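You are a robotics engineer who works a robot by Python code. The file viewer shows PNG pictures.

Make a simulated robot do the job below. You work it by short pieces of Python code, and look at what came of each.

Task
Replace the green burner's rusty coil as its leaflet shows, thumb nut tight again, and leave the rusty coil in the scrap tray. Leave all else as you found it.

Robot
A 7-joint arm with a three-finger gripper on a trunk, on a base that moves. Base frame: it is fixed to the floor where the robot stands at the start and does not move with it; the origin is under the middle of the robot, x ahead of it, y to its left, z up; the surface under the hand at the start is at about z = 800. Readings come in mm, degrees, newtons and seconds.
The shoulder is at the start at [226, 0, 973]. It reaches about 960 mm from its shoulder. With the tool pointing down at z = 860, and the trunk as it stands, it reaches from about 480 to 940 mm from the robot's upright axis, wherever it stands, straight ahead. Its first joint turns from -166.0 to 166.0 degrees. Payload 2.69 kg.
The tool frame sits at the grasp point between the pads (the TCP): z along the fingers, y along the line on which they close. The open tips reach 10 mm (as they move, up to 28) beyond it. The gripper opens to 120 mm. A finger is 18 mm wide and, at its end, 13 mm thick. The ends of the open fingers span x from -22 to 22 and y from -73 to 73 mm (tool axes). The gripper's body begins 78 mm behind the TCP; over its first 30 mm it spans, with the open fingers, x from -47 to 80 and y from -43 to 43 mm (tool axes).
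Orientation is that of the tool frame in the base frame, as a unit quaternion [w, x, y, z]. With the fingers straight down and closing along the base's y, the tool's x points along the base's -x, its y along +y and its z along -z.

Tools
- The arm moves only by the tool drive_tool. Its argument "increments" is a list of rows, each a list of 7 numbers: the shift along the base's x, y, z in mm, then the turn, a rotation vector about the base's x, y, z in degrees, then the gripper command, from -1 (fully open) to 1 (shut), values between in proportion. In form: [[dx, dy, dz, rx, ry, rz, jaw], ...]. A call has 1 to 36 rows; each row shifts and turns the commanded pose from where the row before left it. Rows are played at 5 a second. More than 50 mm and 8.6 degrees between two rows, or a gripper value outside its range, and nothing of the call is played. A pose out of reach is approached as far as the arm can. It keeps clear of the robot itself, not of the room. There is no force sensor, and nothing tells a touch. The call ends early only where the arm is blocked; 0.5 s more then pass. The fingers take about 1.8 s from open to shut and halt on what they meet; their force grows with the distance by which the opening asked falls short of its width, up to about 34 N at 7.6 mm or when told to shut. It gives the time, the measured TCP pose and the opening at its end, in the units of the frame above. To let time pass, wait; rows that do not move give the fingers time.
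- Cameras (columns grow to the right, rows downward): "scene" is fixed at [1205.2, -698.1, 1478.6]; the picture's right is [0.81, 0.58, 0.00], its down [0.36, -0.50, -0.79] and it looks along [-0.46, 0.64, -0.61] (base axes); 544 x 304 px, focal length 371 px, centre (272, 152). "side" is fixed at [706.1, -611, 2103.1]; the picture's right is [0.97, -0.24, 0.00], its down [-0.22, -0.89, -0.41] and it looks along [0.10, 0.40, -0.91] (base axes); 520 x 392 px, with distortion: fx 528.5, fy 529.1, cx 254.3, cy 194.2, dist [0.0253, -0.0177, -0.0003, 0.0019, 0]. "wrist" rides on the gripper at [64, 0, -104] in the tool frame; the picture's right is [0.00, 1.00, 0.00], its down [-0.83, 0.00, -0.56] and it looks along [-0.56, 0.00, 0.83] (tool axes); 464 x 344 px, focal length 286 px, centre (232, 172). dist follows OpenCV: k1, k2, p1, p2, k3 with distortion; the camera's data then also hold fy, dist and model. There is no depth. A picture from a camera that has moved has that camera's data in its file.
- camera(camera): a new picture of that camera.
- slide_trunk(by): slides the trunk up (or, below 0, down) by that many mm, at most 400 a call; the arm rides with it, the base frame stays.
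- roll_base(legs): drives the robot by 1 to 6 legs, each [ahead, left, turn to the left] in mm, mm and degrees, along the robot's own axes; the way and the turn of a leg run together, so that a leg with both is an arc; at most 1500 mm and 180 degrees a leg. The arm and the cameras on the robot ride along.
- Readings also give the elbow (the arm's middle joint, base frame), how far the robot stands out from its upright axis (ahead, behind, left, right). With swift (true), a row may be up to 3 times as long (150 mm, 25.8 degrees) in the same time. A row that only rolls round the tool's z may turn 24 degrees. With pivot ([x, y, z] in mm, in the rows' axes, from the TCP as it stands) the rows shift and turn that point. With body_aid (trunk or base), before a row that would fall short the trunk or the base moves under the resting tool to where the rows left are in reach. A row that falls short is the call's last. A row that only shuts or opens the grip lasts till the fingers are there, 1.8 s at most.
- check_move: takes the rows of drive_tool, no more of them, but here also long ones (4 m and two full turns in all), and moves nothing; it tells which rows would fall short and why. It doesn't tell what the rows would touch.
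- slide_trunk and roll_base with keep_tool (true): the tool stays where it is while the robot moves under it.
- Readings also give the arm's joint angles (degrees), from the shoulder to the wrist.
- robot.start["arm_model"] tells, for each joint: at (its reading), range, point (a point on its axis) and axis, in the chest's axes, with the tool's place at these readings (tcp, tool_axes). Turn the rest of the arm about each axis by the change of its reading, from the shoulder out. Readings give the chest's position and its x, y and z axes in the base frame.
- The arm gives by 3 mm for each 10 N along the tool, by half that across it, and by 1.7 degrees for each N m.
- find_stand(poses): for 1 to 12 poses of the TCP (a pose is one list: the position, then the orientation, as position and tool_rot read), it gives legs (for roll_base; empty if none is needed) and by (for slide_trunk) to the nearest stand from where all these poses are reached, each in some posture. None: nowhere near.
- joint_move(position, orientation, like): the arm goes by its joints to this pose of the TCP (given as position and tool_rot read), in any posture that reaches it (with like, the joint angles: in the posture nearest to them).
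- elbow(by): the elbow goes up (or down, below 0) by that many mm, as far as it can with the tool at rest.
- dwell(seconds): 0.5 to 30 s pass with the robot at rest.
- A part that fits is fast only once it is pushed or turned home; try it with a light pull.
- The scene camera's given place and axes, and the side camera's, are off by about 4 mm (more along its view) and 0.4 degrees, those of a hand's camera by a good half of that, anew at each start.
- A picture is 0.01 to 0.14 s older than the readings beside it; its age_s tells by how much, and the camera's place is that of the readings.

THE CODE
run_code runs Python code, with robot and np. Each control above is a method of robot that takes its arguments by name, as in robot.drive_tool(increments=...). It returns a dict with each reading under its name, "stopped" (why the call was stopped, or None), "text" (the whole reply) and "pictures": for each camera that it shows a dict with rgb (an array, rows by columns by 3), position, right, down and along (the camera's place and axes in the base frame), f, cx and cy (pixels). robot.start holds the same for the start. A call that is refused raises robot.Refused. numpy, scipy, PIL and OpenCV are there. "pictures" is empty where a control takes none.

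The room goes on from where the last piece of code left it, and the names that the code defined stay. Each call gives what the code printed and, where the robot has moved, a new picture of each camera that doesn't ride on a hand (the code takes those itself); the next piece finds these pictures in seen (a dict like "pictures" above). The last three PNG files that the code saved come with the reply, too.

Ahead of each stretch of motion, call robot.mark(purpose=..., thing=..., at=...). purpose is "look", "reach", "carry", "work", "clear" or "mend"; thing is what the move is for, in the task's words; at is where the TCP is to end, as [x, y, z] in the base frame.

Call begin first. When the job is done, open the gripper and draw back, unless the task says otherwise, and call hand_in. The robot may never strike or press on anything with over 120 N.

Request:
begin()

```text
The code runs in /workdir/runs/start0.
time_s: 0.0
position: [524.3, 200.7, 1075.2]
tool_rot: [0.0, 0.0, 1.0, 0.0]
width: 120.1
joint angles: [30.3, 118.9, -55.8, 105.3, -50.6, 110.4, -88.6]
elbow: [505.6, -128.2, 1162.0]
trunk travel left (down, up): [-550.0, 63.0]
robot x, y, heading: [1.7, 2.1, -0.3]
stands out: [592.0, 306.0, 306.0, 306.0]
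chest position: [125.8, -0.6, 973.8]
chest axes: [[1.0, 0.0, 0.0], [0.0, 1.0, 0.0], [0.0, 0.0, 1.0]]
at 0 s; pictures: scene, side
```

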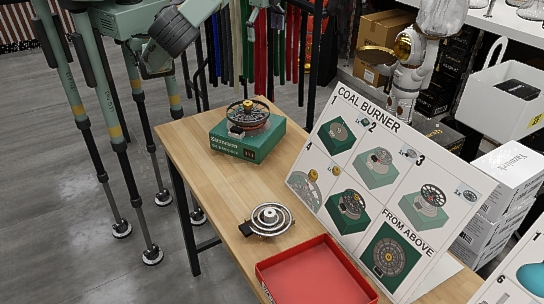

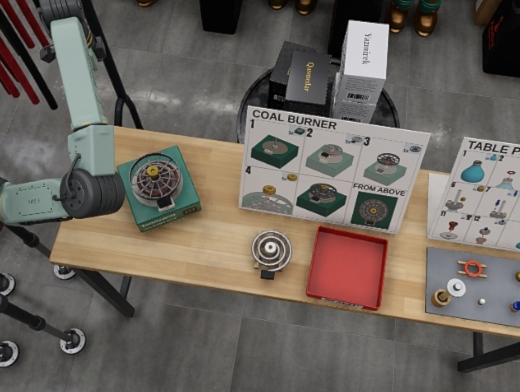

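```python
from PIL import Image
import cv2
print(robot.start.keys())
for k,v in robot.start.items():
    if k not in('pictures',): print(k, v)
P=robot.start['pictures']
for k,p in P.items():
    print(k,{a:b for a,b in p.items() if a!='rgb'})
def save(rgb,name,box=None,s=3):
    im=Image.fromarray(rgb.astype(np.uint8))
    if box: im=im.crop(box)
    im=im.resize((int(im.width*s),int(im.height*s)),Image.LANCZOS)
    im.save(name)
save(P['scene']['rgb'],'a.png',(270,70,510,304),5)
save(P['side']['rgb'],'b.png',(230,95,440,240),6)
r=robot.camera(camera='wrist'); w=r['pictures']['wrist']
print({a:b for a,b in w.items() if a!='rgb'})
save(w['rgb'],'c.png',None,2.5)
```

```text
dict_keys(['stopped', 'text', 'time_s', 'position', 'tool_rot', 'width', 'joint angles', 'elbow', 'trunk travel left (down, up)', 'robot x, y, heading', 'stands out', 'chest position', 'chest axes', 'pictures', 'arm_model'])
stopped None
text time_s: 0.0
position: [524.3, 200.7, 1075.2]
tool_rot: [0.0, 0.0, 1.0, 0.0]
width: 120.1
joint angles: [30.3, 118.9, -55.8, 105.3, -50.6, 110.4, -88.6]
elbow: [505.6, -128.2, 1162.0]
trunk travel left (down, up): [-550.0, 63.0]
robot x, y, heading: [1.7, 2.1, -0.3]
stands out: [592.0, 306.0, 306.0, 306.0]
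chest position: [125.8, -0.6, 973.8]
chest axes: [[1.0, 0.0, 0.0], [0.0, 1.0, 0.0], [0.0, 0.0, 1.0]]
time_s 0.0
position [524.3, 200.7, 1075.2]
tool_rot [0.0, 0.0, 1.0, 0.0]
width 120.1
joint angles [30.3, 118.9, -55.8, 105.3, -50.6, 110.4, -88.6]
elbow [505.6, -128.2, 1162.0]
trunk travel left (down, up) [-550.0, 63.0]
robot x, y, heading [1.7, 2.1, -0.3]
stands out [592.0, 306.0, 306.0, 306.0]
chest position [125.8, -0.6, 973.8]
chest axes [[1.0, 0.0, 0.0], [0.0, 1.0, 0.0], [0.0, 0.0, 1.0]]
arm_model {'at': [30.31, 118.87, -55.79, 105.26, -50.58, 110.36, -88.63], 'range': [[-164.0, 164.0], [-66.0, 124.0], [-147.0, 147.0], [2.0, 147.0], [-164.0, 164.0], [-115.0, 115.0], [-172.0, 172.0]], 'point': [[100.0, 0.0, 100.0], [100.0, 0.0, 0.0], [181.6, -47.7, 52.1], [378.6, -129.1, 191.2], [403.5, -28.3, 252.3], [398.0, 201.2, 337.4], [398.0, 201.2, 267.4]], 'axis': [[0.0, 0.0, -1.0], [-0.5047, -0.8633, 0.0], [0.756, -0.442, 0.4828], [-0.6285, -0.2838, 0.7242], [-0.0225, 0.9373, 0.3479], [-0.9997, -0.0239, -0.0001], [0.0001, -0.0001, -1.0]], 'slides': [False, False, False, False, False, False, False], 'tcp': [398.0, 201.2, 102.0], 'tool_axes': [[-1.0, 0.0, -0.0001], [0.0, 1.0, -0.0001], [0.0001, -0.0001, -1.0]]}
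scene {'position': array([1205.2, -698.1, 1478.6]), 'right': array([0.8115, 0.5844, 0.    ]), 'down': array([ 0.3585, -0.4978, -0.7897]), 'along': array([-0.4615,  0.6408, -0.6135]), 'f': 371.3, 'cx': 272.0, 'cy': 152.0, 'age_s': 0.039}
wrist {'position': array([ 459.2,  201.3, 1179.5]), 'right': array([-4.5e-03,  1.0e+00,  4.0e-04]), 'down': array([0.8313, 0.0035, 0.5559]), 'along': array([ 0.5559,  0.0029, -0.8313]), 'f': 285.5, 'cx': 232.0, 'cy': 172.0, 'age_s': 0.029}
side {'position': array([ 706.1, -611. , 2103.1]), 'right': array([ 0.9714, -0.2375,  0.    ]), 'down': array([-0.2167, -0.886 , -0.41  ]), 'along': array([ 0.0974,  0.3983, -0.9121]), 'f': 528.5, 'cx': 254.3, 'cy': 194.2, 'fy': 529.1, 'dist': array([ 0.0253, -0.0177, -0.0003,  0.0019,  0.    ]), 'model': 'radial', 'age_s': 0.027}
{'position': array([ 459.2,  201.3, 1179.5]), 'right': array([-4.5e-03,  1.0e+00,  4.0e-04]), 'down': array([0.8313, 0.0035, 0.5559]), 'along': array([ 0.5559,  0.0029, -0.8313]), 'f': 285.5, 'cx': 232.0, 'cy': 172.0, 'age_s': 0.029}
at 0 s; pictures: a.png, b.png, c.png
```

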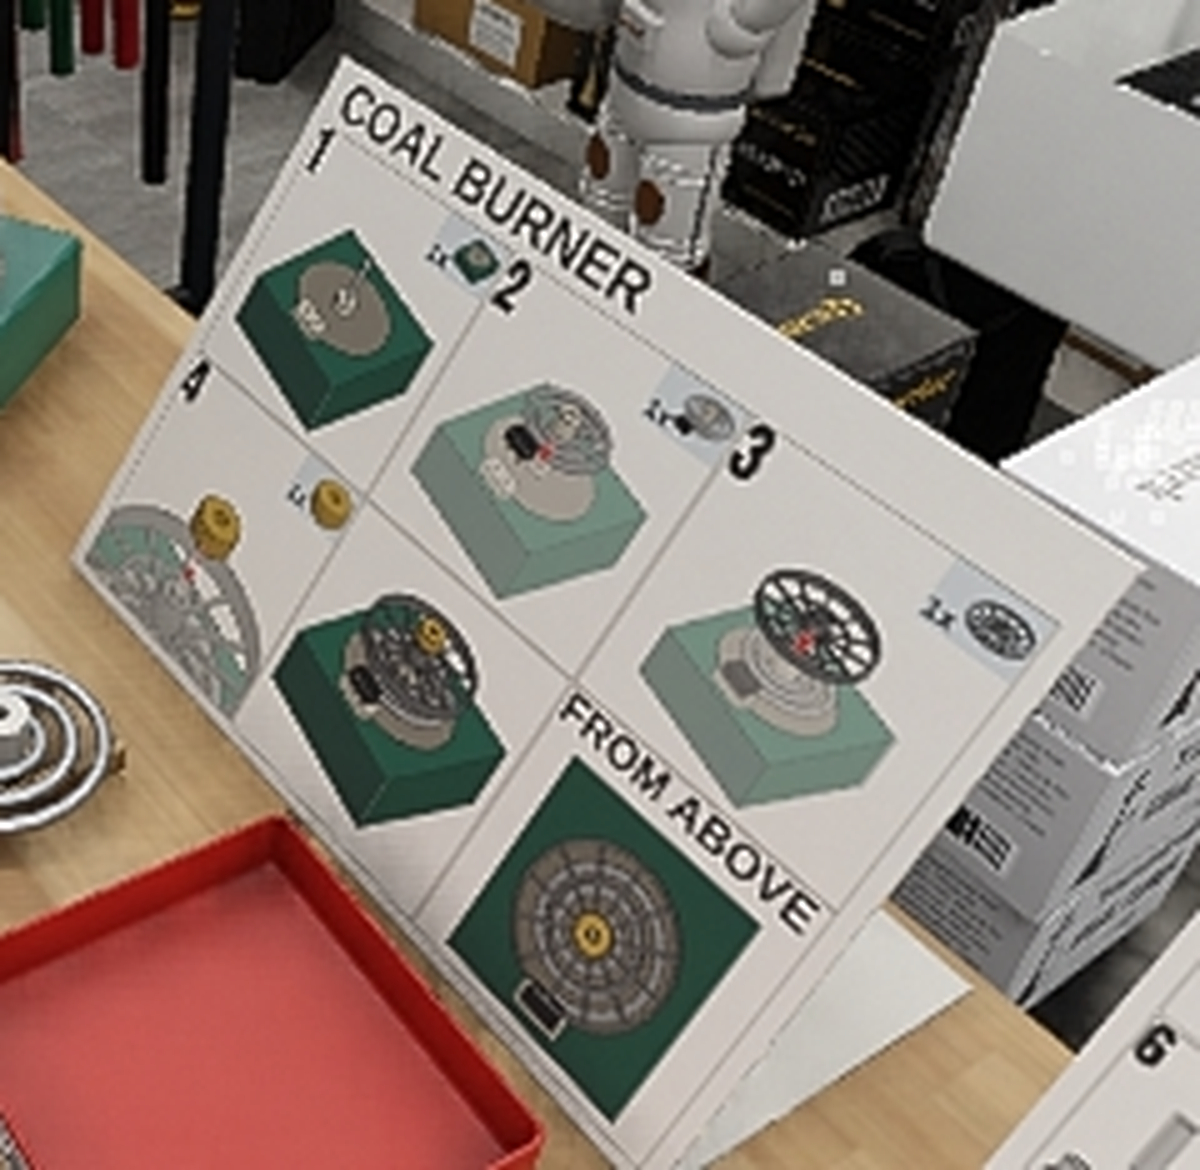

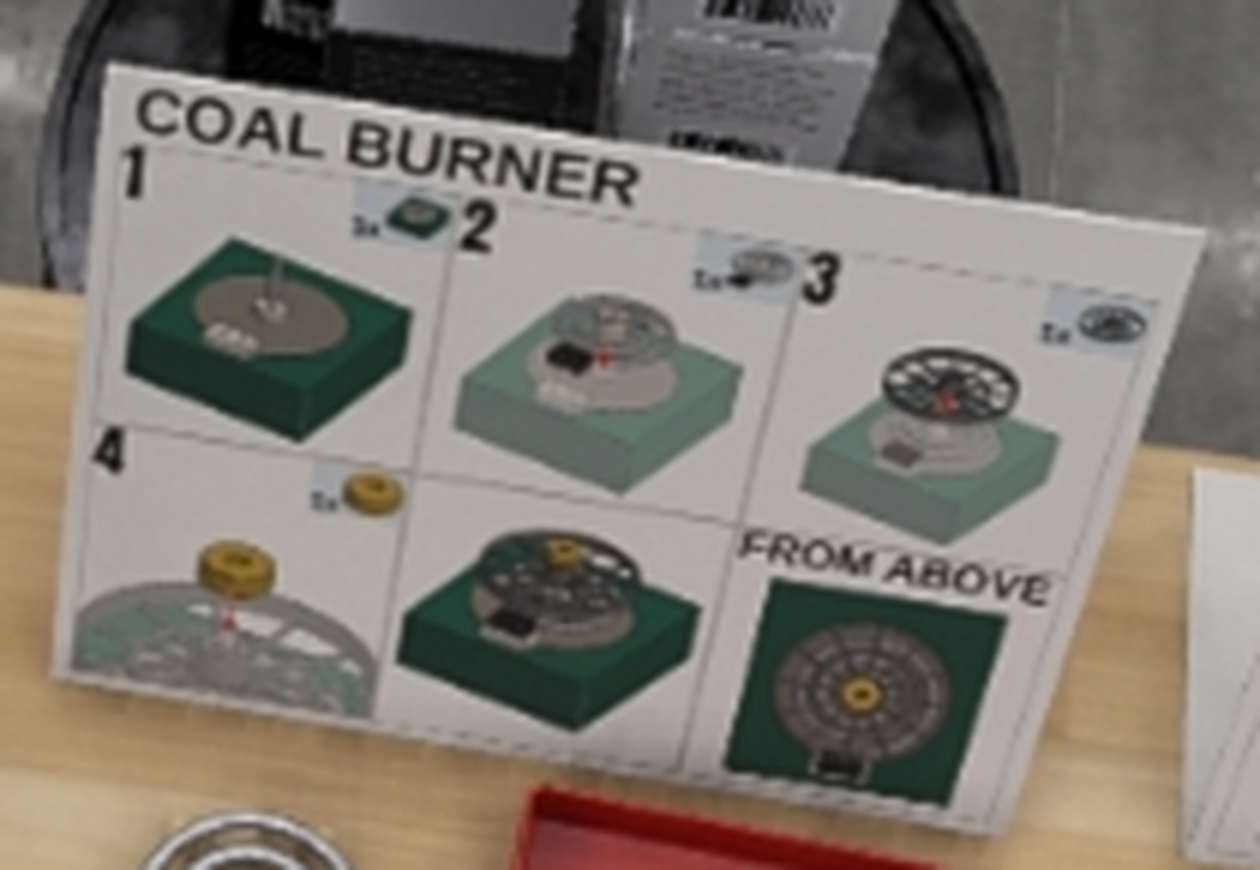

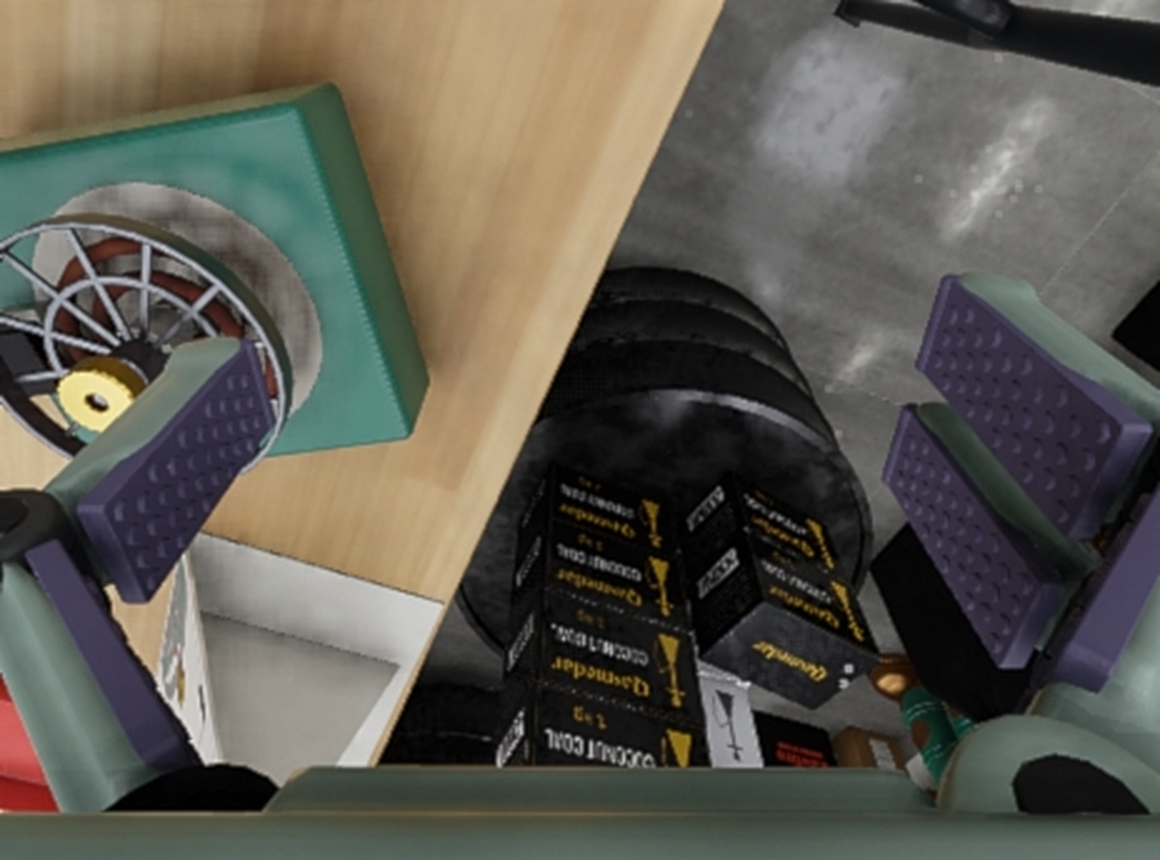

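```python
save(P['scene']['rgb'],'a.png',(195,85,300,175),11)
save(P['side']['rgb'],'b.png',(105,135,215,240),10)
im1=Image.fromarray(P['scene']['rgb']).crop((230,190,310,250)).resize((800,600),Image.LANCZOS)
im2=Image.fromarray(P['side']['rgb']).crop((240,222,305,287)).resize((650,650),Image.LANCZOS)
im=Image.new('RGB',(1450,650)); im.paste(im1,(0,0)); im.paste(im2,(800,0)); im.save('c.png')
```

```text
at 0 s; pictures: a.png, b.png, c.png
```

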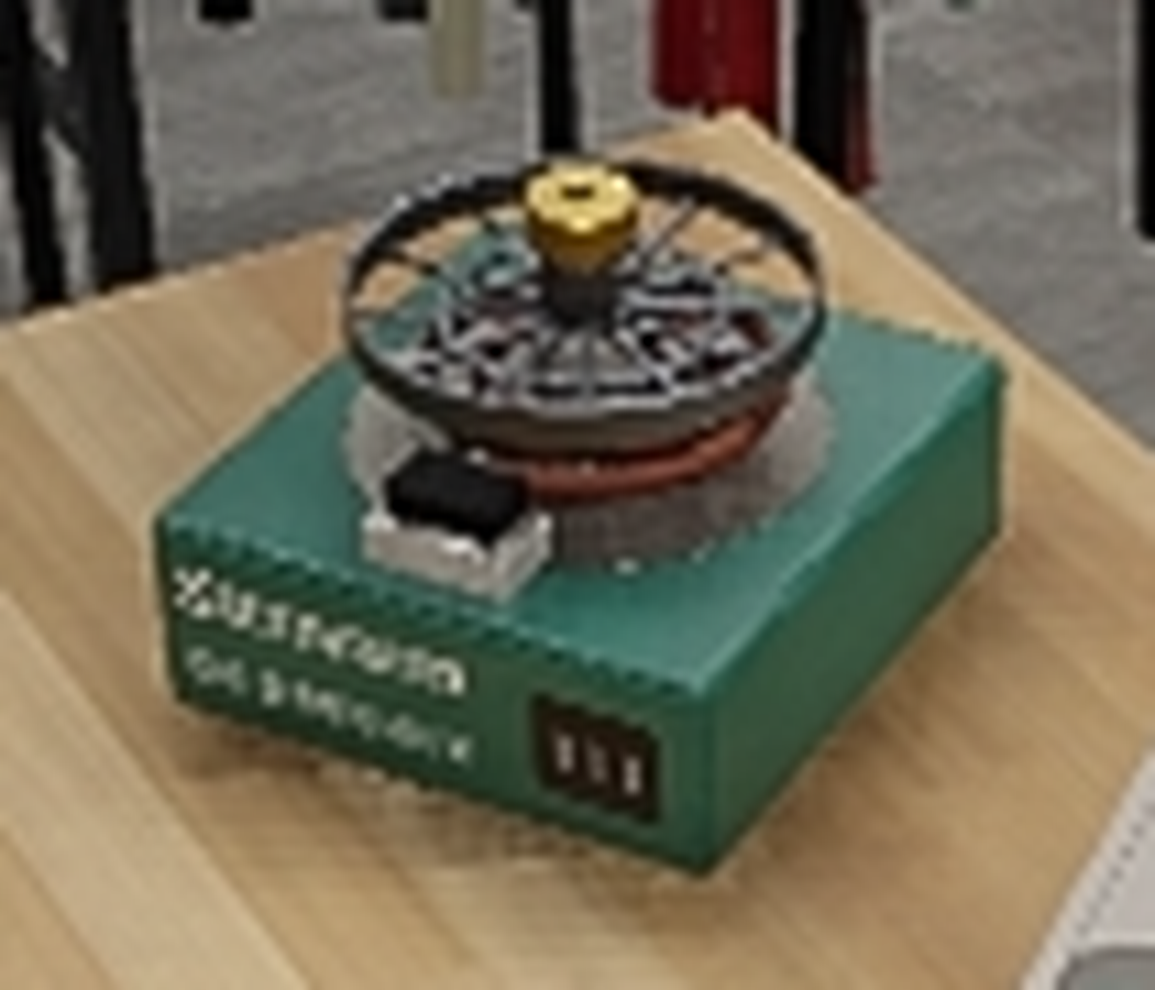

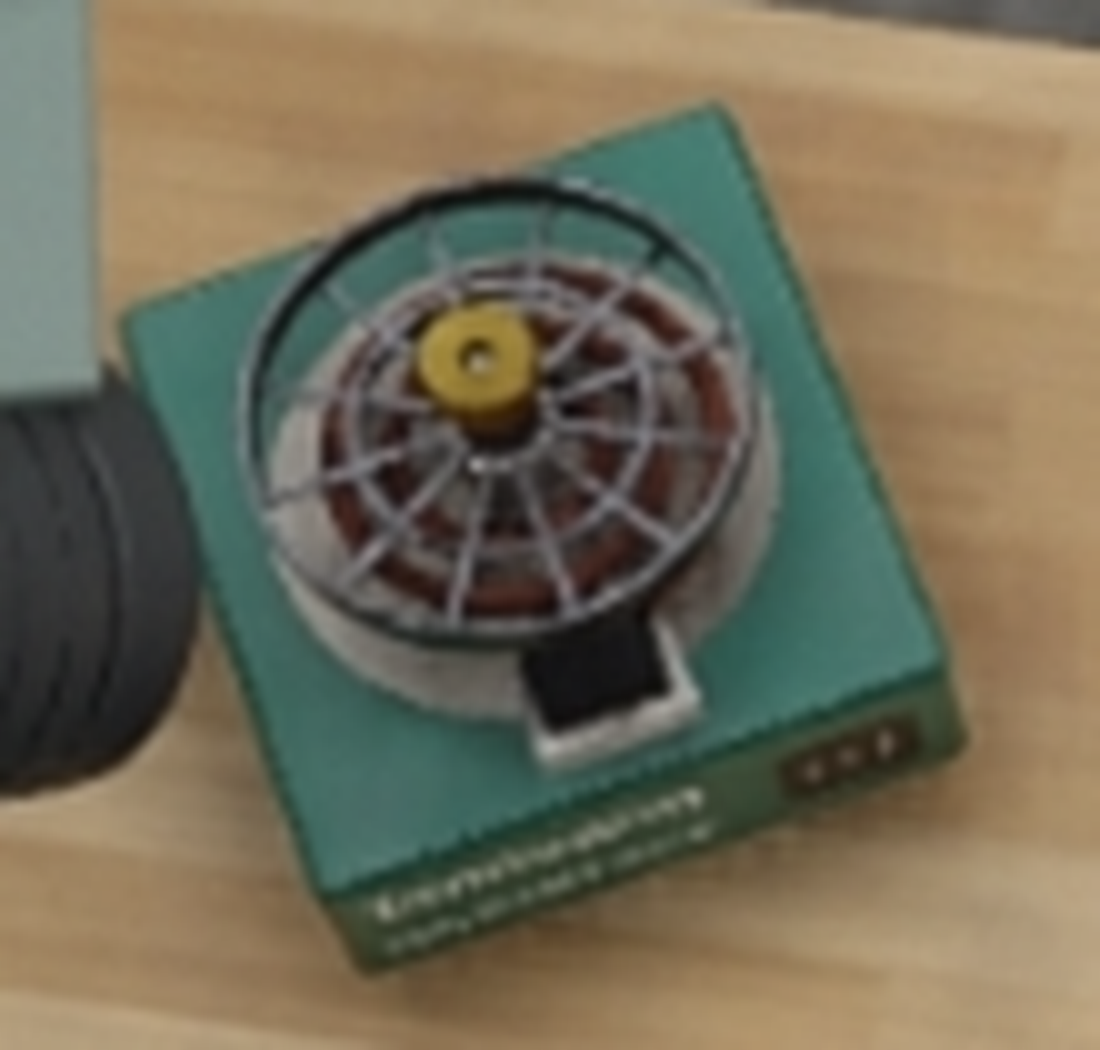

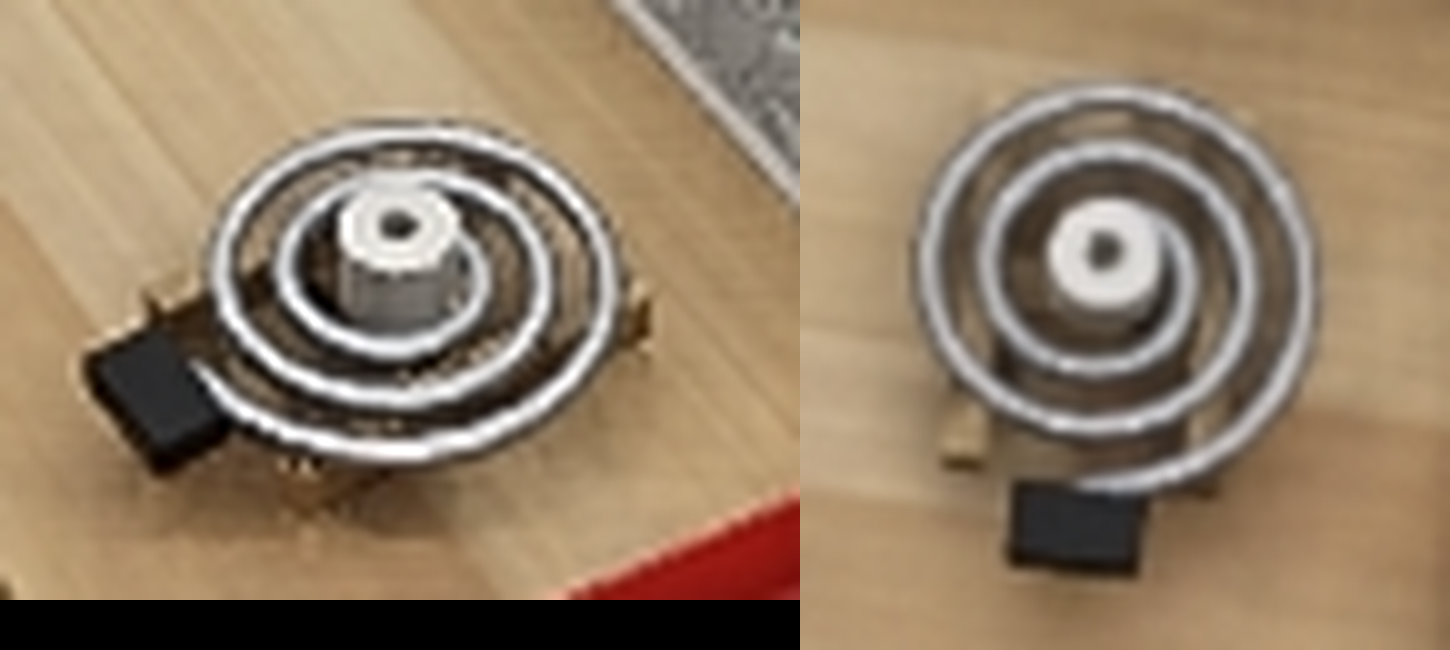

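```python
from scipy.spatial.transform import Rotation as R
def ray(p,u,v):
    fy=p.get('fy',p['f'])
    if 'dist' in p:
        K=np.array([[p['f'],0,p['cx']],[0,fy,p['cy']],[0,0,1]])
        x,y=cv2.undistortPoints(np.array([[[u,v]]],float),K,np.array(p['dist']))[0,0]
    else:
        x,y=(u-p['cx'])/p['f'],(v-p['cy'])/fy
    d=x*np.array(p['right'])+y*np.array(p['down'])+np.array(p['along'])
    return np.array(p['position'],float),d/np.linalg.norm(d)
def proj(p,X):
    X=np.atleast_2d(X)-np.array(p['position'])
    c=np.stack([X@np.array(p['right']),X@np.array(p['down']),X@np.array(p['along'])],1)
    x,y=c[:,0]/c[:,2],c[:,1]/c[:,2]
    if 'dist' in p:
        k1,k2,p1,p2,k3=p['dist']; r2=x*x+y*y; g=1+k1*r2+k2*r2**2+k3*r2**3
        x,y=x*g+2*p1*x*y+p2*(r2+2*x*x), y*g+p1*(r2+2*y*y)+2*p2*x*y
    return np.stack([x*p['f']+p['cx'],y*p.get('fy',p['f'])+p['cy']],1)
def tri(*obs):
    A=np.zeros((3,3));b=np.zeros(3);rs=[]
    for p,u,v in obs:
        o,d=ray(p,u,v);M=np.eye(3)-np.outer(d,d);A+=M;b+=M@o;rs.append((o,M))
    X=np.linalg.solve(A,b)
    return X.round(1),[round(float(np.linalg.norm(M@(X-o))),1) for o,M in rs]
def onz(p,u,v,z):
    o,d=ray(p,u,v);return (o+d*(z-o[2])/d[2]).round(1)
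S,D,W0=P['scene'],P['side'],w
def sc(x,y): return (S,195+x/11,85+y/11)
def sd(x,y): return (D,105+x/10,135+y/10)
def wr(x,y): return (W0,x/2.5,y/2.5)
print('nut',tri(sc(578,192),sd(478,358)),tri(sc(578,192),sd(478,358),wr(97,400)))
print('FL',tri(sc(160,520),sd(322,900)))
print('FR',tri(sc(708,688),sd(945,668)))
print('BR',tri(sc(1000,355),sd(718,103)),tri(sc(1000,355),sd(718,103),wr(412,435)))
print('BL',tri(sd(122,322),wr(297,103)))
print('FR bottom',tri(sc(708,875),sd(968,745)))
print('FL bottom',tri(sc(178,700),sd(368,975)))
print('plug FL',tri(sc(388,490),sd(548,725)),'FR',tri(sc(490,522),sd(672,680)))
print('new hub',tri((S,230+39.8,190+22.6),(D,240+30.4,222+25.0)))
print('new plug FL',tri((S,230+8.5,190+36),(D,240+21.0,222+55.5)),'FR',tri((S,230+16,190+44.8),(D,240+33.8,222+56.2)))
for u,v in[(319,226),(388,239),(380,309),(306,295)]: print('tray',onz(D,u,v,835))
for u,v in[(247,106),(431,133),(397,234),(239,208)]: print('leaf',onz(D,u,v,800))
print(tri((S,270+343/5,70+57/5),(D,230+108/6,95+65/6)),tri((S,270+1147/5,70+568/5),(D,230+1205/6,95+232/6)),tri((S,270+72/5,70+562/5),(D,230+55/6,95+678/6)))
for u,v in[(50,259),(88,125),(240,142),(430,322)]: print('table',onz(D,u,v,800))
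```

```text
nut (array([601.5,  20.3, 933.4]), [0.8, 0.8]) (array([604.6,  14.8, 940.1]), [3.0, 3.0, 1.9])
FL (array([532.4, -78.3, 855.5]), [0.4, 0.4])
FR (array([697.6, -53.9, 857.4]), [0.5, 0.5])
BR (array([669.4, 122.3, 855.8]), [1.6, 1.6]) (array([672.5, 114.7, 864. ]), [3.3, 4.1, 2.1])
BL (array([508.6,  88.3, 869.9]), [1.1, 1.1])
FR bottom (array([697.5, -52.3, 796.4]), [1.9, 1.9])
FL bottom (array([532. , -77.7, 795.4]), [1.0, 1.0])
plug FL (array([597.3, -56.6, 879.7]), [0.7, 0.7]) FR (array([629.4, -53. , 881. ]), [1.3, 1.3])
new hub (array([ 846.5, -206.4,  824.5]), [1.7, 1.7])
new plug FL (array([ 805.3, -274.1,  812.4]), [1.4, 1.4]) FR (array([ 835.7, -283.7,  812.1]), [1.8, 1.8])
tray [ 981.1 -183.1  835. ]
tray [1140.2 -258.   835. ]
tray [1061.7 -420.4  835. ]
tray [ 899.5 -346.5  835. ]
leaf [891.5 237.1 800. ]
leaf [1377.4   23.8  800. ]
leaf [1179.5 -240.7  800. ]
leaf [795.9 -71.5 800. ]
(array([ 856.2,   68.4, 1057.1]), [1.5, 1.5]) (array([1246.2, -101. , 1053.4]), [0.3, 0.3]) (array([796. , -69.9, 792.7]), [1.5, 1.5])
table [294.3 -94.1 800. ]
table [433.4 282.4 800. ]
table [844.3 124.7 800. ]
table [1178.5 -473.3  800. ]
at 0 s; pictures: none, as the robot has not moved
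```

```python
save(S['rgb'],'a.png',(0,0,300,304),4)
save(D['rgb'],'b.png',(0,0,260,392),3.2)
for u,v in[(121,229),(152,256),(163,198),(198,217),(196,275)]: print('floor',onz(S,u,v,10))
def quat(yaw,tilt=0):
    # yaw 0: tool x along -X ; rotation about base z
    r=R.from_euler('z',yaw,degrees=True)*R.from_quat([0,1,0,0])
    x,y,z,w_=r.as_quat(); return [w_,x,y,z]
poses=[[603,17,930]+quat(0),[603,17,1020]+quat(0),[846,-206,820]+quat(-20),[1010,-295,830]+quat(-20),[1010,-295,900]+quat(-20)]
print(robot.find_stand(poses=poses))
```

```text
floor [-149.9 -131.5   10. ]
floor [ 108.4 -148.3   10. ]
floor [-147.7  143.4   10. ]
floor [110.3 156.   10. ]
floor [ 351.3 -100.2   10. ]
{'stopped': None, 'text': 'legs: [[300.0, -450.0, 0.0]]\nby: 0.0', 'legs': [[300.0, -450.0, 0.0]], 'by': 0.0, 'pictures': {}}
at 0 s; pictures: scene, side, a.png, b.png
```

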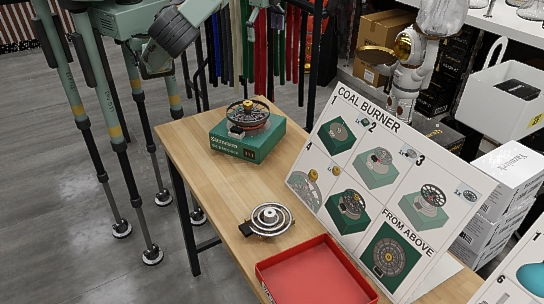

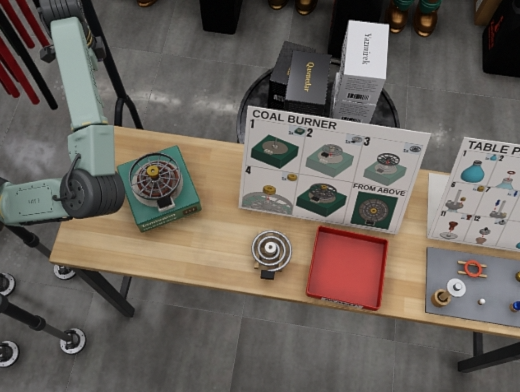

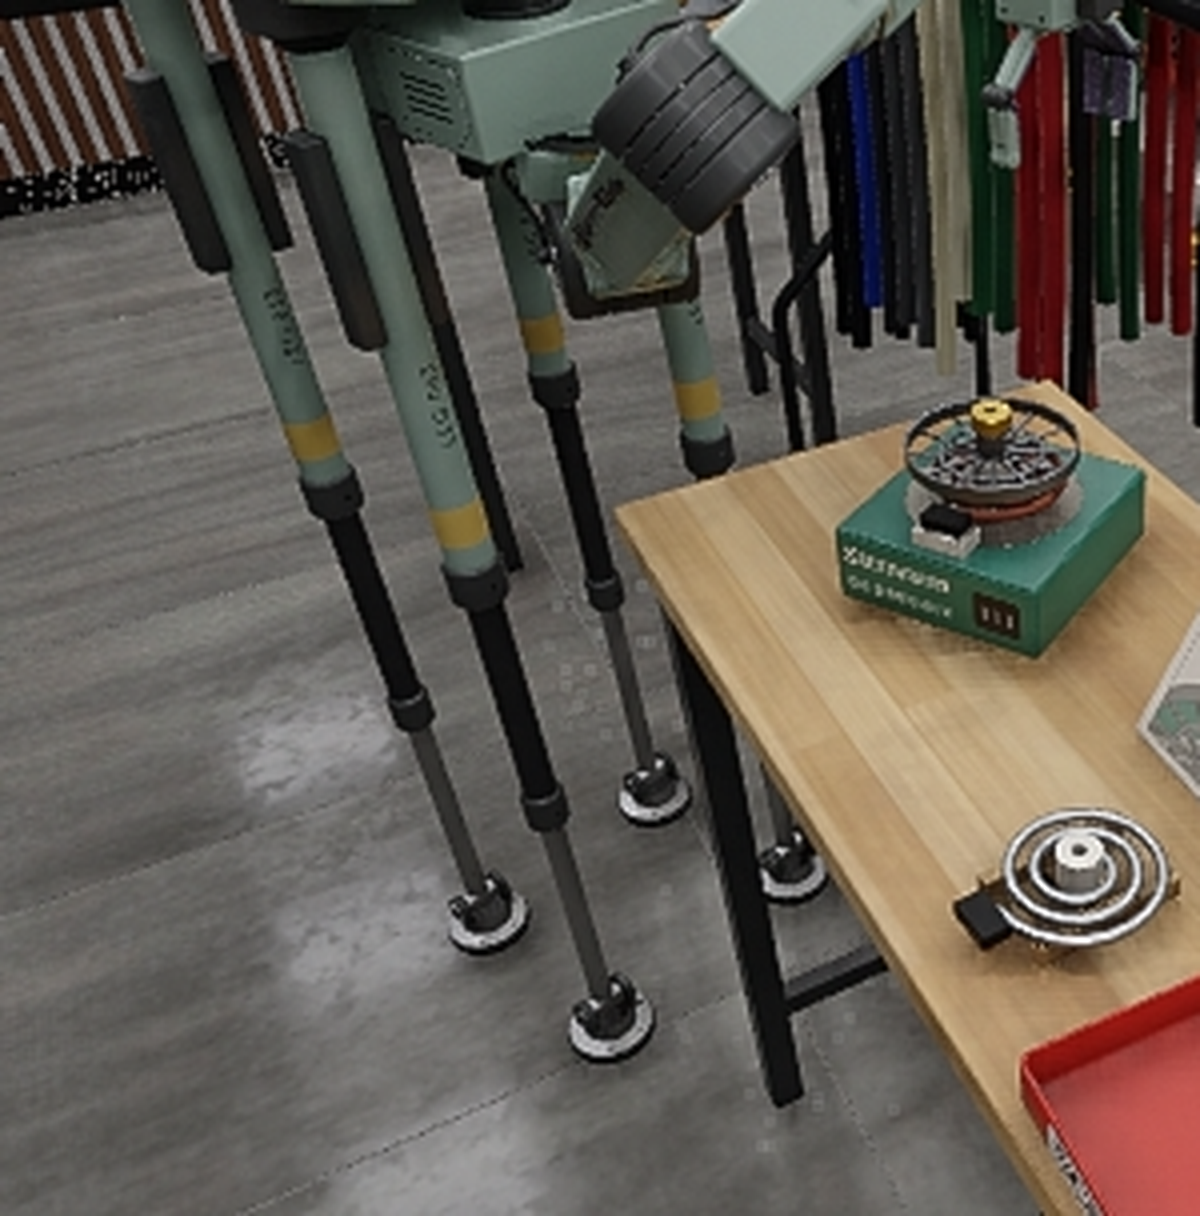

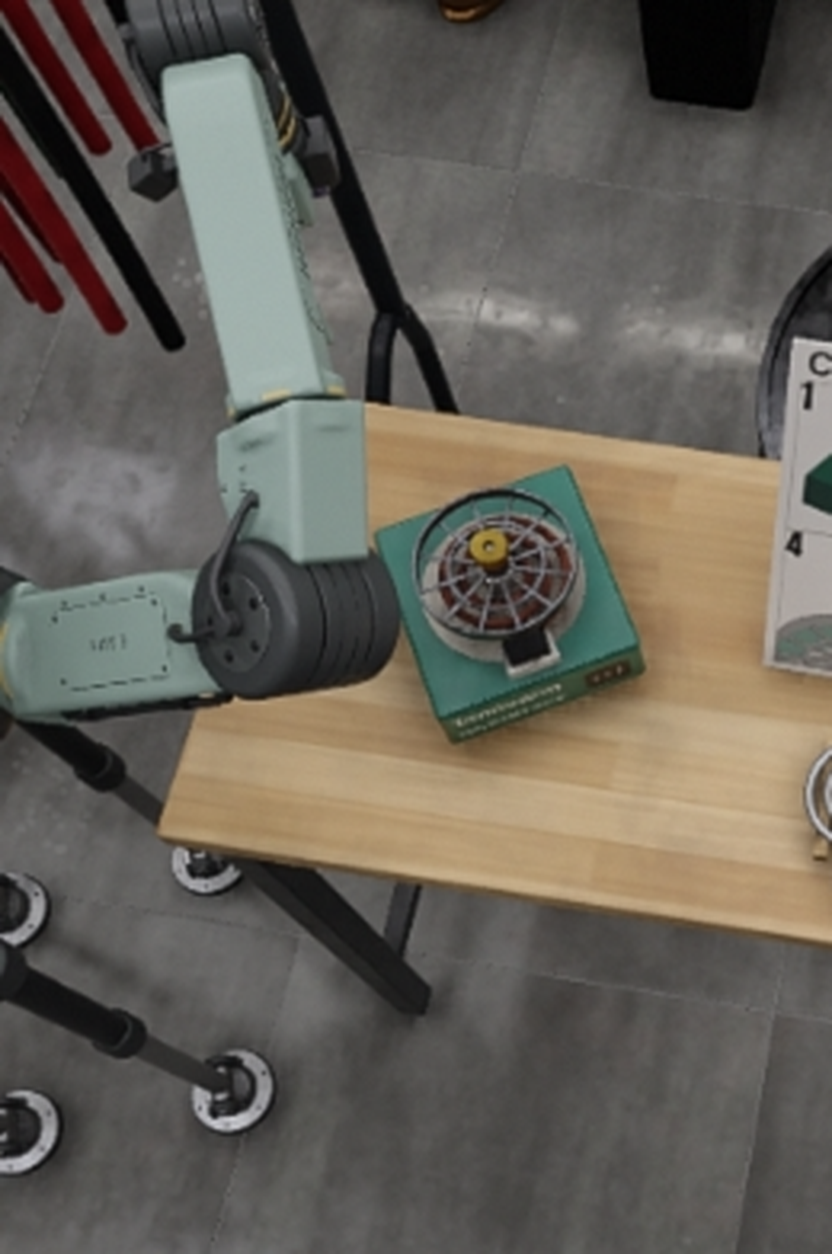

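```python
for ps in ([[1010,-295,830]+quat(-20)],[[985,-300,830]+quat(-20),[603,17,930]+quat(0)],[[1010,-295,830]+quat(0),[603,17,930]+quat(30),[660,-160,815]+quat(30),[520,-130,815]+quat(30)],[[940,-300,830]+quat(0)]):
    print(robot.find_stand(poses=ps)['text'])
# arm model
AM=robot.start['arm_model']
def fk(q):
    T=np.eye(4)
    for i in range(7):
        a=np.array(AM['axis'][i]);p=np.array(AM['point'][i]);r=R.from_rotvec(a/np.linalg.norm(a)*np.radians(q[i]-AM['at'][i])).as_matrix()
        M=np.eye(4);M[:3,:3]=r;M[:3,3]=p-r@p;T=T@M
    return T[:3,:3]@np.array(AM['tcp'])+T[:3,3], T[:3,:3]@np.array(AM['tool_axes']).T
print(fk([0,0,0,0,0,0,0]))
```

```text
legs: [[300.0, -450.0, 0.0]]
by: 0.0
legs: [[225.0, -450.0, 0.0]]
by: 0.0
legs: [[225.0, -450.0, 0.0]]
by: 0.0
legs: [[225.0, -450.0, 0.0]]
by: 0.0
(array([ 1.00054713e+02, -9.44235279e-02, -9.55404080e+02]), array([[-9.99999990e-01,  1.23351648e-05,  1.70472761e-04],
       [ 1.23250224e-05,  9.99999998e-01, -1.18156305e-04],
       [-1.70474217e-04, -1.18154203e-04, -9.99999988e-01]]))
at 0 s; pictures: scene, side
```

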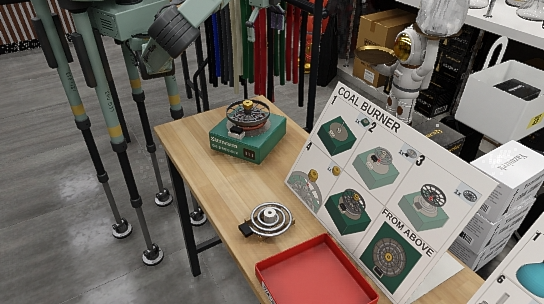

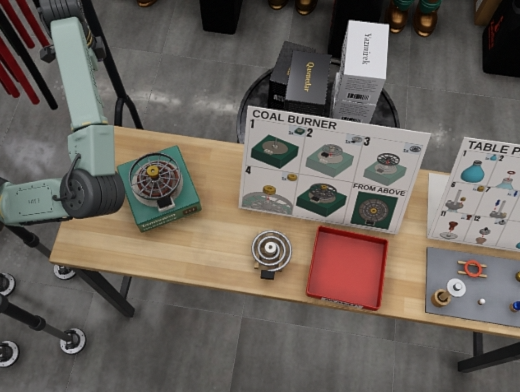

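```python
robot.mark(purpose="reach",thing="thumb nut (stand at the table's front)",at=[690,-165,1075])
r=robot.roll_base(legs=[[-35,-130,0],[85,-260,0],[150,-78,10]])
print(r['text'])
def cam(n='wrist'):
    return robot.camera(camera=n)['pictures'][n]
W1=cam(); save(W1['rgb'],'a.png',None,2.5)
```

```text
time_s: 5.2
position: [686.9, -163.5, 1074.3]
tool_rot: [0.0, -0.088, 0.996, 0.0]
width: 120.1
joint angles: [30.3, 118.9, -55.8, 105.3, -50.6, 110.4, -88.6]
elbow: [723.1, -490.6, 1164.9]
trunk travel left (down, up): [-550.0, 63.0]
robot x, y, heading: [204.2, -454.6, 10.3]
stands out: [592.0, 306.0, 306.0, 306.0]
chest position: [329.8, -431.4, 973.8]
chest axes: [[0.9845, 0.1755, -0.0002], [-0.1755, 0.9845, 0.0], [0.0002, 0.0001, 1.0]]
at 5 s; pictures: scene, side, a.png
```

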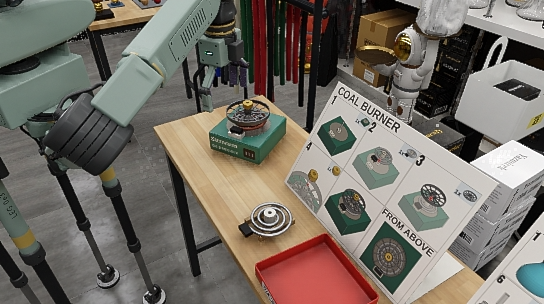

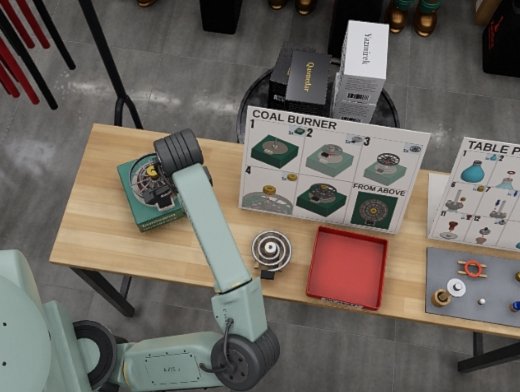

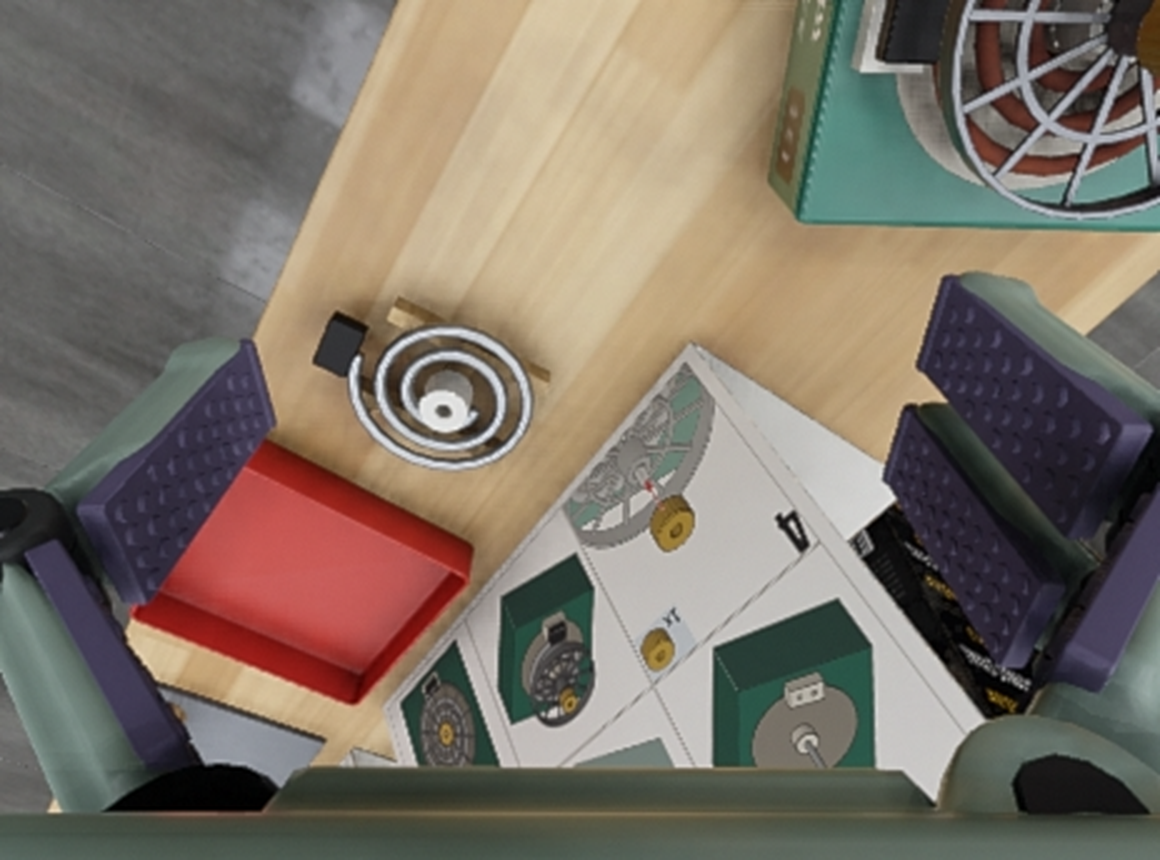

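```python
def yaw_of(q):
    w_,x,y,z=q; M=R.from_quat([x,y,z,w_]).as_matrix(); return np.degrees(np.arctan2(-M[0,1],M[1,1]))
def jaw(wd): return float(np.clip(1-wd/60,-1,1))
class C: pass
C.p=np.array(r['position']); C.yaw=yaw_of(r['tool_rot']); C.w=120
LOG=[]
def plan(wps,step=40,rstep=8.4):
    # wps: list of (pos,yaw,width[,step]) ; straight pieces
    rows=[];p=C.p.copy();y=C.yaw;wd=C.w
    for wp in wps:
        P_,Y,Wd=wp[:3]; st=wp[3] if len(wp)>3 else step
        P_=p.copy() if P_ is None else np.array(P_,float); Y=y if Y is None else Y; Wd=wd if Wd is None else Wd
        d=np.linalg.norm(P_-p)
        n=int(max(1,np.ceil(d/st-1e-6),np.ceil(abs(Y-y)/(rstep if d>1e-6 else 23.5)-1e-6)))
        for i in range(n):
            rows.append([*map(float,(P_-p)/n),0,0,float((Y-y)/n),jaw(wd+(Wd-wd)*(i+1)/n)])
        p,y,wd=P_,Y,Wd
    return rows,(p,y,wd)
def show(r):
    print('t',r['time_s'],'pos',r['position'],'yaw',round(yaw_of(r['tool_rot']),1),'rot',r['tool_rot'],'w',r['width'],'q',r['joint angles'],'elb',r['elbow'],'stopped',r['stopped'],'| cmd',C.p.round(1),round(C.yaw,1),C.w,'trunk',r['trunk travel left (down, up)'])
def go(wps,**k):
    rows,end=plan(wps,**k)
    for i in range(0,len(rows),36):
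        r=robot.drive_tool(increments=rows[i:i+36])
        if r['stopped']: print(r['text']); break
    C.p,C.yaw,C.w=end; LOG.append(r); show(r); return r
def chk(wps,**k):
    rows,end=plan(wps,**k); print(len(rows),robot.check_move(increments=rows[:36])['text'])
chk([([620,-20,1035],-80,90),([603,17,1000],-170,70),([603,17,950],-215,60)])
robot.mark(purpose="reach",thing="thumb nut",at=[603,17,950])
r=go([([620,-20,1035],-80,90)])
W2=cam(); save(W2['rgb'],'a.png',None,2.5)
```

```text
28 every row is in reach
t 7.9 pos [619.4, -20.8, 1035.4] yaw -80.2 rot [-0.002, 0.644, 0.765, -0.002] w 90.1 q [3.0, 117.7, -67.6, 97.1, -58.1, 106.1, 14.8] elb [735.3, -344.7, 1152.3] stopped None | cmd [ 620.  -20. 1035.] -80 90 trunk [-550.0, 63.0]
at 8 s; pictures: scene, side, a.png
```

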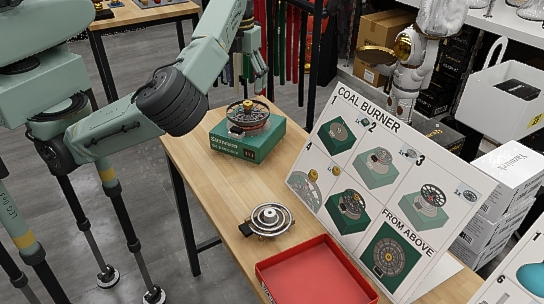

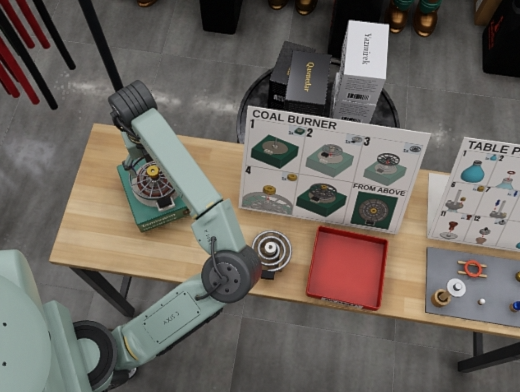

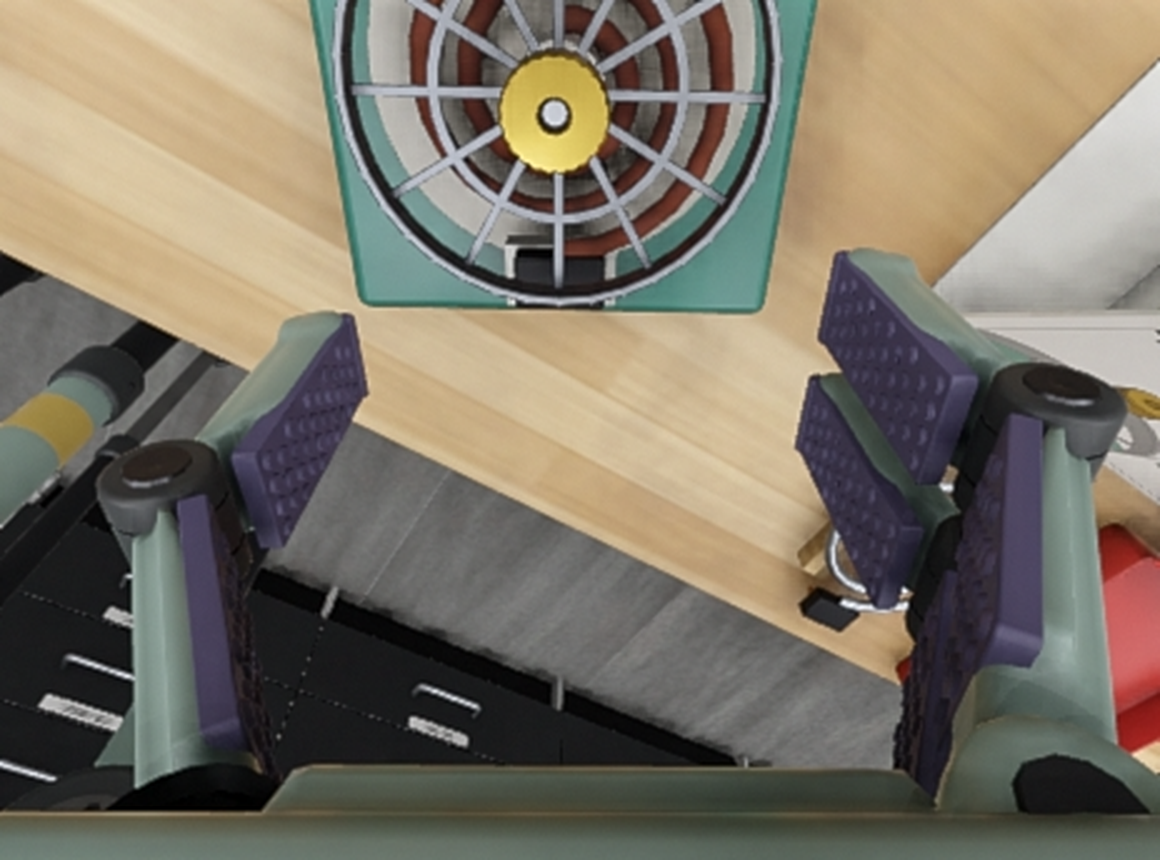

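```python
print(tri(wr(97,400),(W2,554/2.5,114/2.5)), onz(W2,554/2.5,114/2.5,938))
r=go([([603,16,995],-175,64)])
W3=cam(); save(W3['rgb'],'a.png',None,2.5)
print({a:b for a,b in W3.items() if a!='rgb'})
```

```text
(array([608. ,   7. , 934.9]), [1.8, 1.8]) [606.8   6.3 938. ]
t 10.7 pos [602.1, 15.9, 994.4] yaw -175.4 rot [0.003, 0.999, 0.04, -0.002] w 63.6 q [-2.6, 117.4, -74.2, 96.7, -60.2, 100.8, 111.3] elb [730.0, -312.2, 1146.6] stopped None | cmd [603.  16. 995.] -175 64 trunk [-550.0, 63.0]
{'position': array([ 664.1,   21.6, 1099.2]), 'right': array([ 0.0847, -0.9964,  0.0037]), 'down': array([-0.8274, -0.0682,  0.5576]), 'along': array([-0.5553, -0.0502, -0.8301]), 'f': 285.5, 'cx': 232.0, 'cy': 172.0, 'age_s': 0.018}
at 11 s; pictures: scene, side, a.png
```

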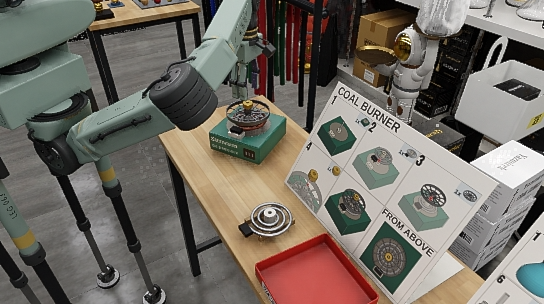

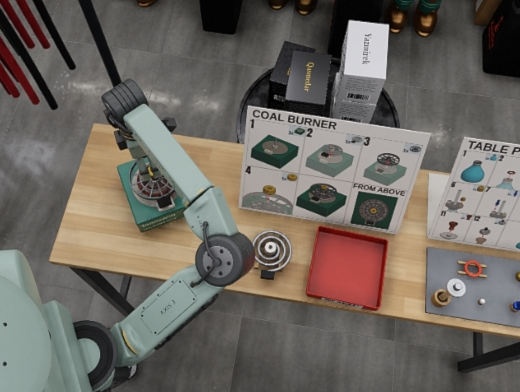

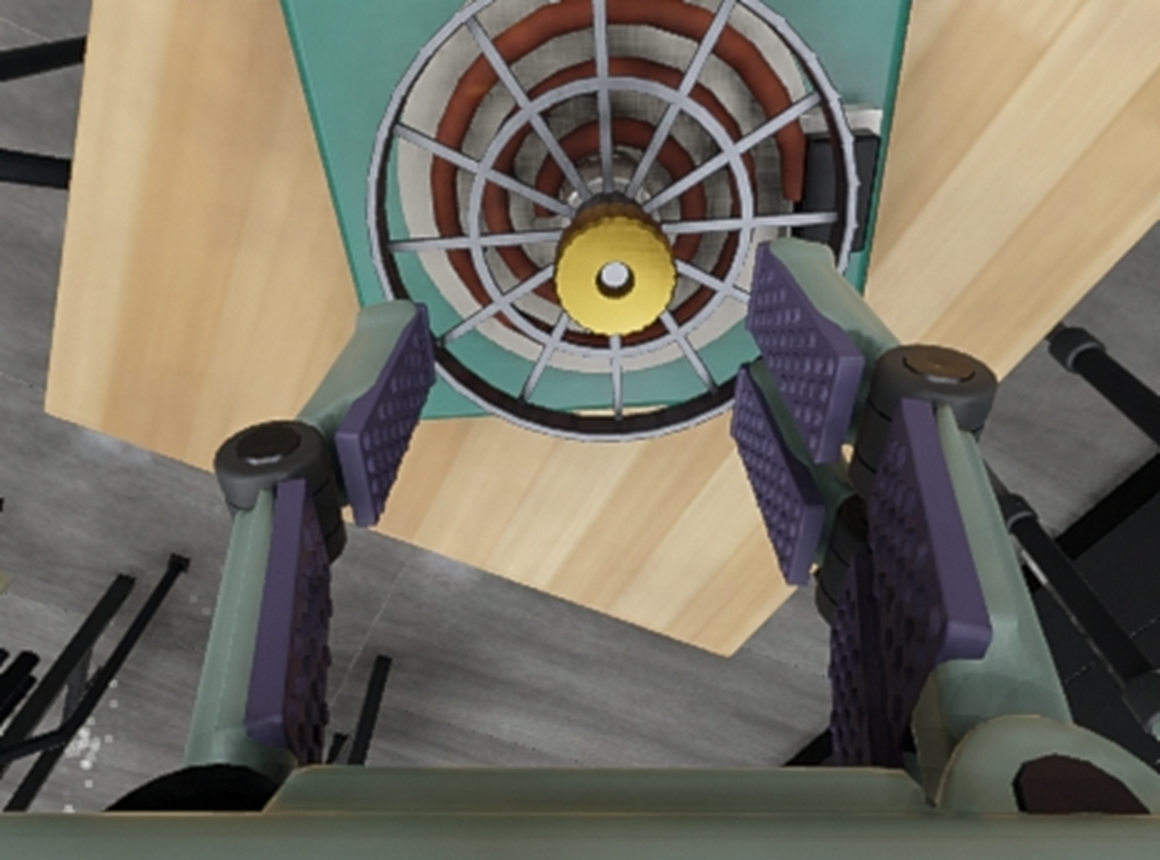

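```python
o=[wr(97,400),(W2,554/2.5,114/2.5),(W3,615/2.5,278/2.5)]
print(tri(*o),tri(*o[1:]))
# tool-frame camera
ca=np.radians(33.8)
Wt={'position':np.array([64,0,-104.]),'right':np.array([0,1,0.]),'down':np.array([-np.cos(ca),0,-np.sin(ca)]),'along':np.array([-np.sin(ca),0,np.cos(ca)]),'f':285.5,'cx':232,'cy':172}
def onx(u,v,x):
    o,d=ray(Wt,u/2.5,v/2.5);return (o+d*(x-o[0])/d[0]).round(1)
def ony(u,v,x):
    o,d=ray(Wt,u/2.5,v/2.5);return (o+d*(x-o[1])/d[1]).round(1)
F={120:[(248,340),(275,424),(948,276),(918,366),(906,406),(884,476)],90:[(352,315),(368,393),(838,252),(818,338),(812,377),(795,445)],63.6:[(425,307),(436,378),(758,243),(747,327),(738,368),(731,430)]}
for k,v in F.items():
    print(k,[tuple(ony(*p,s*k/2)) for p,s in zip(v,[-1,-1,1,1,1,1])])
save(W3['rgb'],'a.png',(140,0,360,185),6)
save(W2['rgb'],'b.png',(120,0,330,135),6)
save(W0['rgb'],'c.png',(0,50,180,200),7)
```

```text
(array([605.1,   8.8, 940.9]), [3.8, 2.6, 3.5]) (array([606.9,   8.9, 954.2]), [0.3, 0.3])
120 [(np.float64(5.8), np.float64(-60.0), np.float64(12.2)), (np.float64(-13.1), np.float64(-60.0), np.float64(13.3)), (np.float64(20.1), np.float64(60.0), np.float64(6.7)), (np.float64(3.0), np.float64(60.0), np.float64(7.6)), (np.float64(-5.4), np.float64(60.0), np.float64(7.6)), (np.float64(-21.9), np.float64(60.0), np.float64(8.0))]
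90 [(np.float64(4.5), np.float64(-45.0), np.float64(25.7)), (np.float64(-13.8), np.float64(-45.0), np.float64(26.3)), (np.float64(20.5), np.float64(45.0), np.float64(16.7)), (np.float64(3.4), np.float64(45.0), np.float64(17.8)), (np.float64(-4.5), np.float64(45.0), np.float64(16.8)), (np.float64(-21.7), np.float64(45.0), np.float64(18.4))]
63.6 [(np.float64(3.5), np.float64(-31.8), np.float64(31.7)), (np.float64(-14.1), np.float64(-31.8), np.float64(33.4)), (np.float64(20.8), np.float64(31.8), np.float64(20.5)), (np.float64(4.7), np.float64(31.8), np.float64(19.9)), (np.float64(-5.5), np.float64(31.8), np.float64(22.3)), (np.float64(-19.6), np.float64(31.8), np.float64(20.9))]
at 11 s; pictures: a.png, b.png, c.png
```

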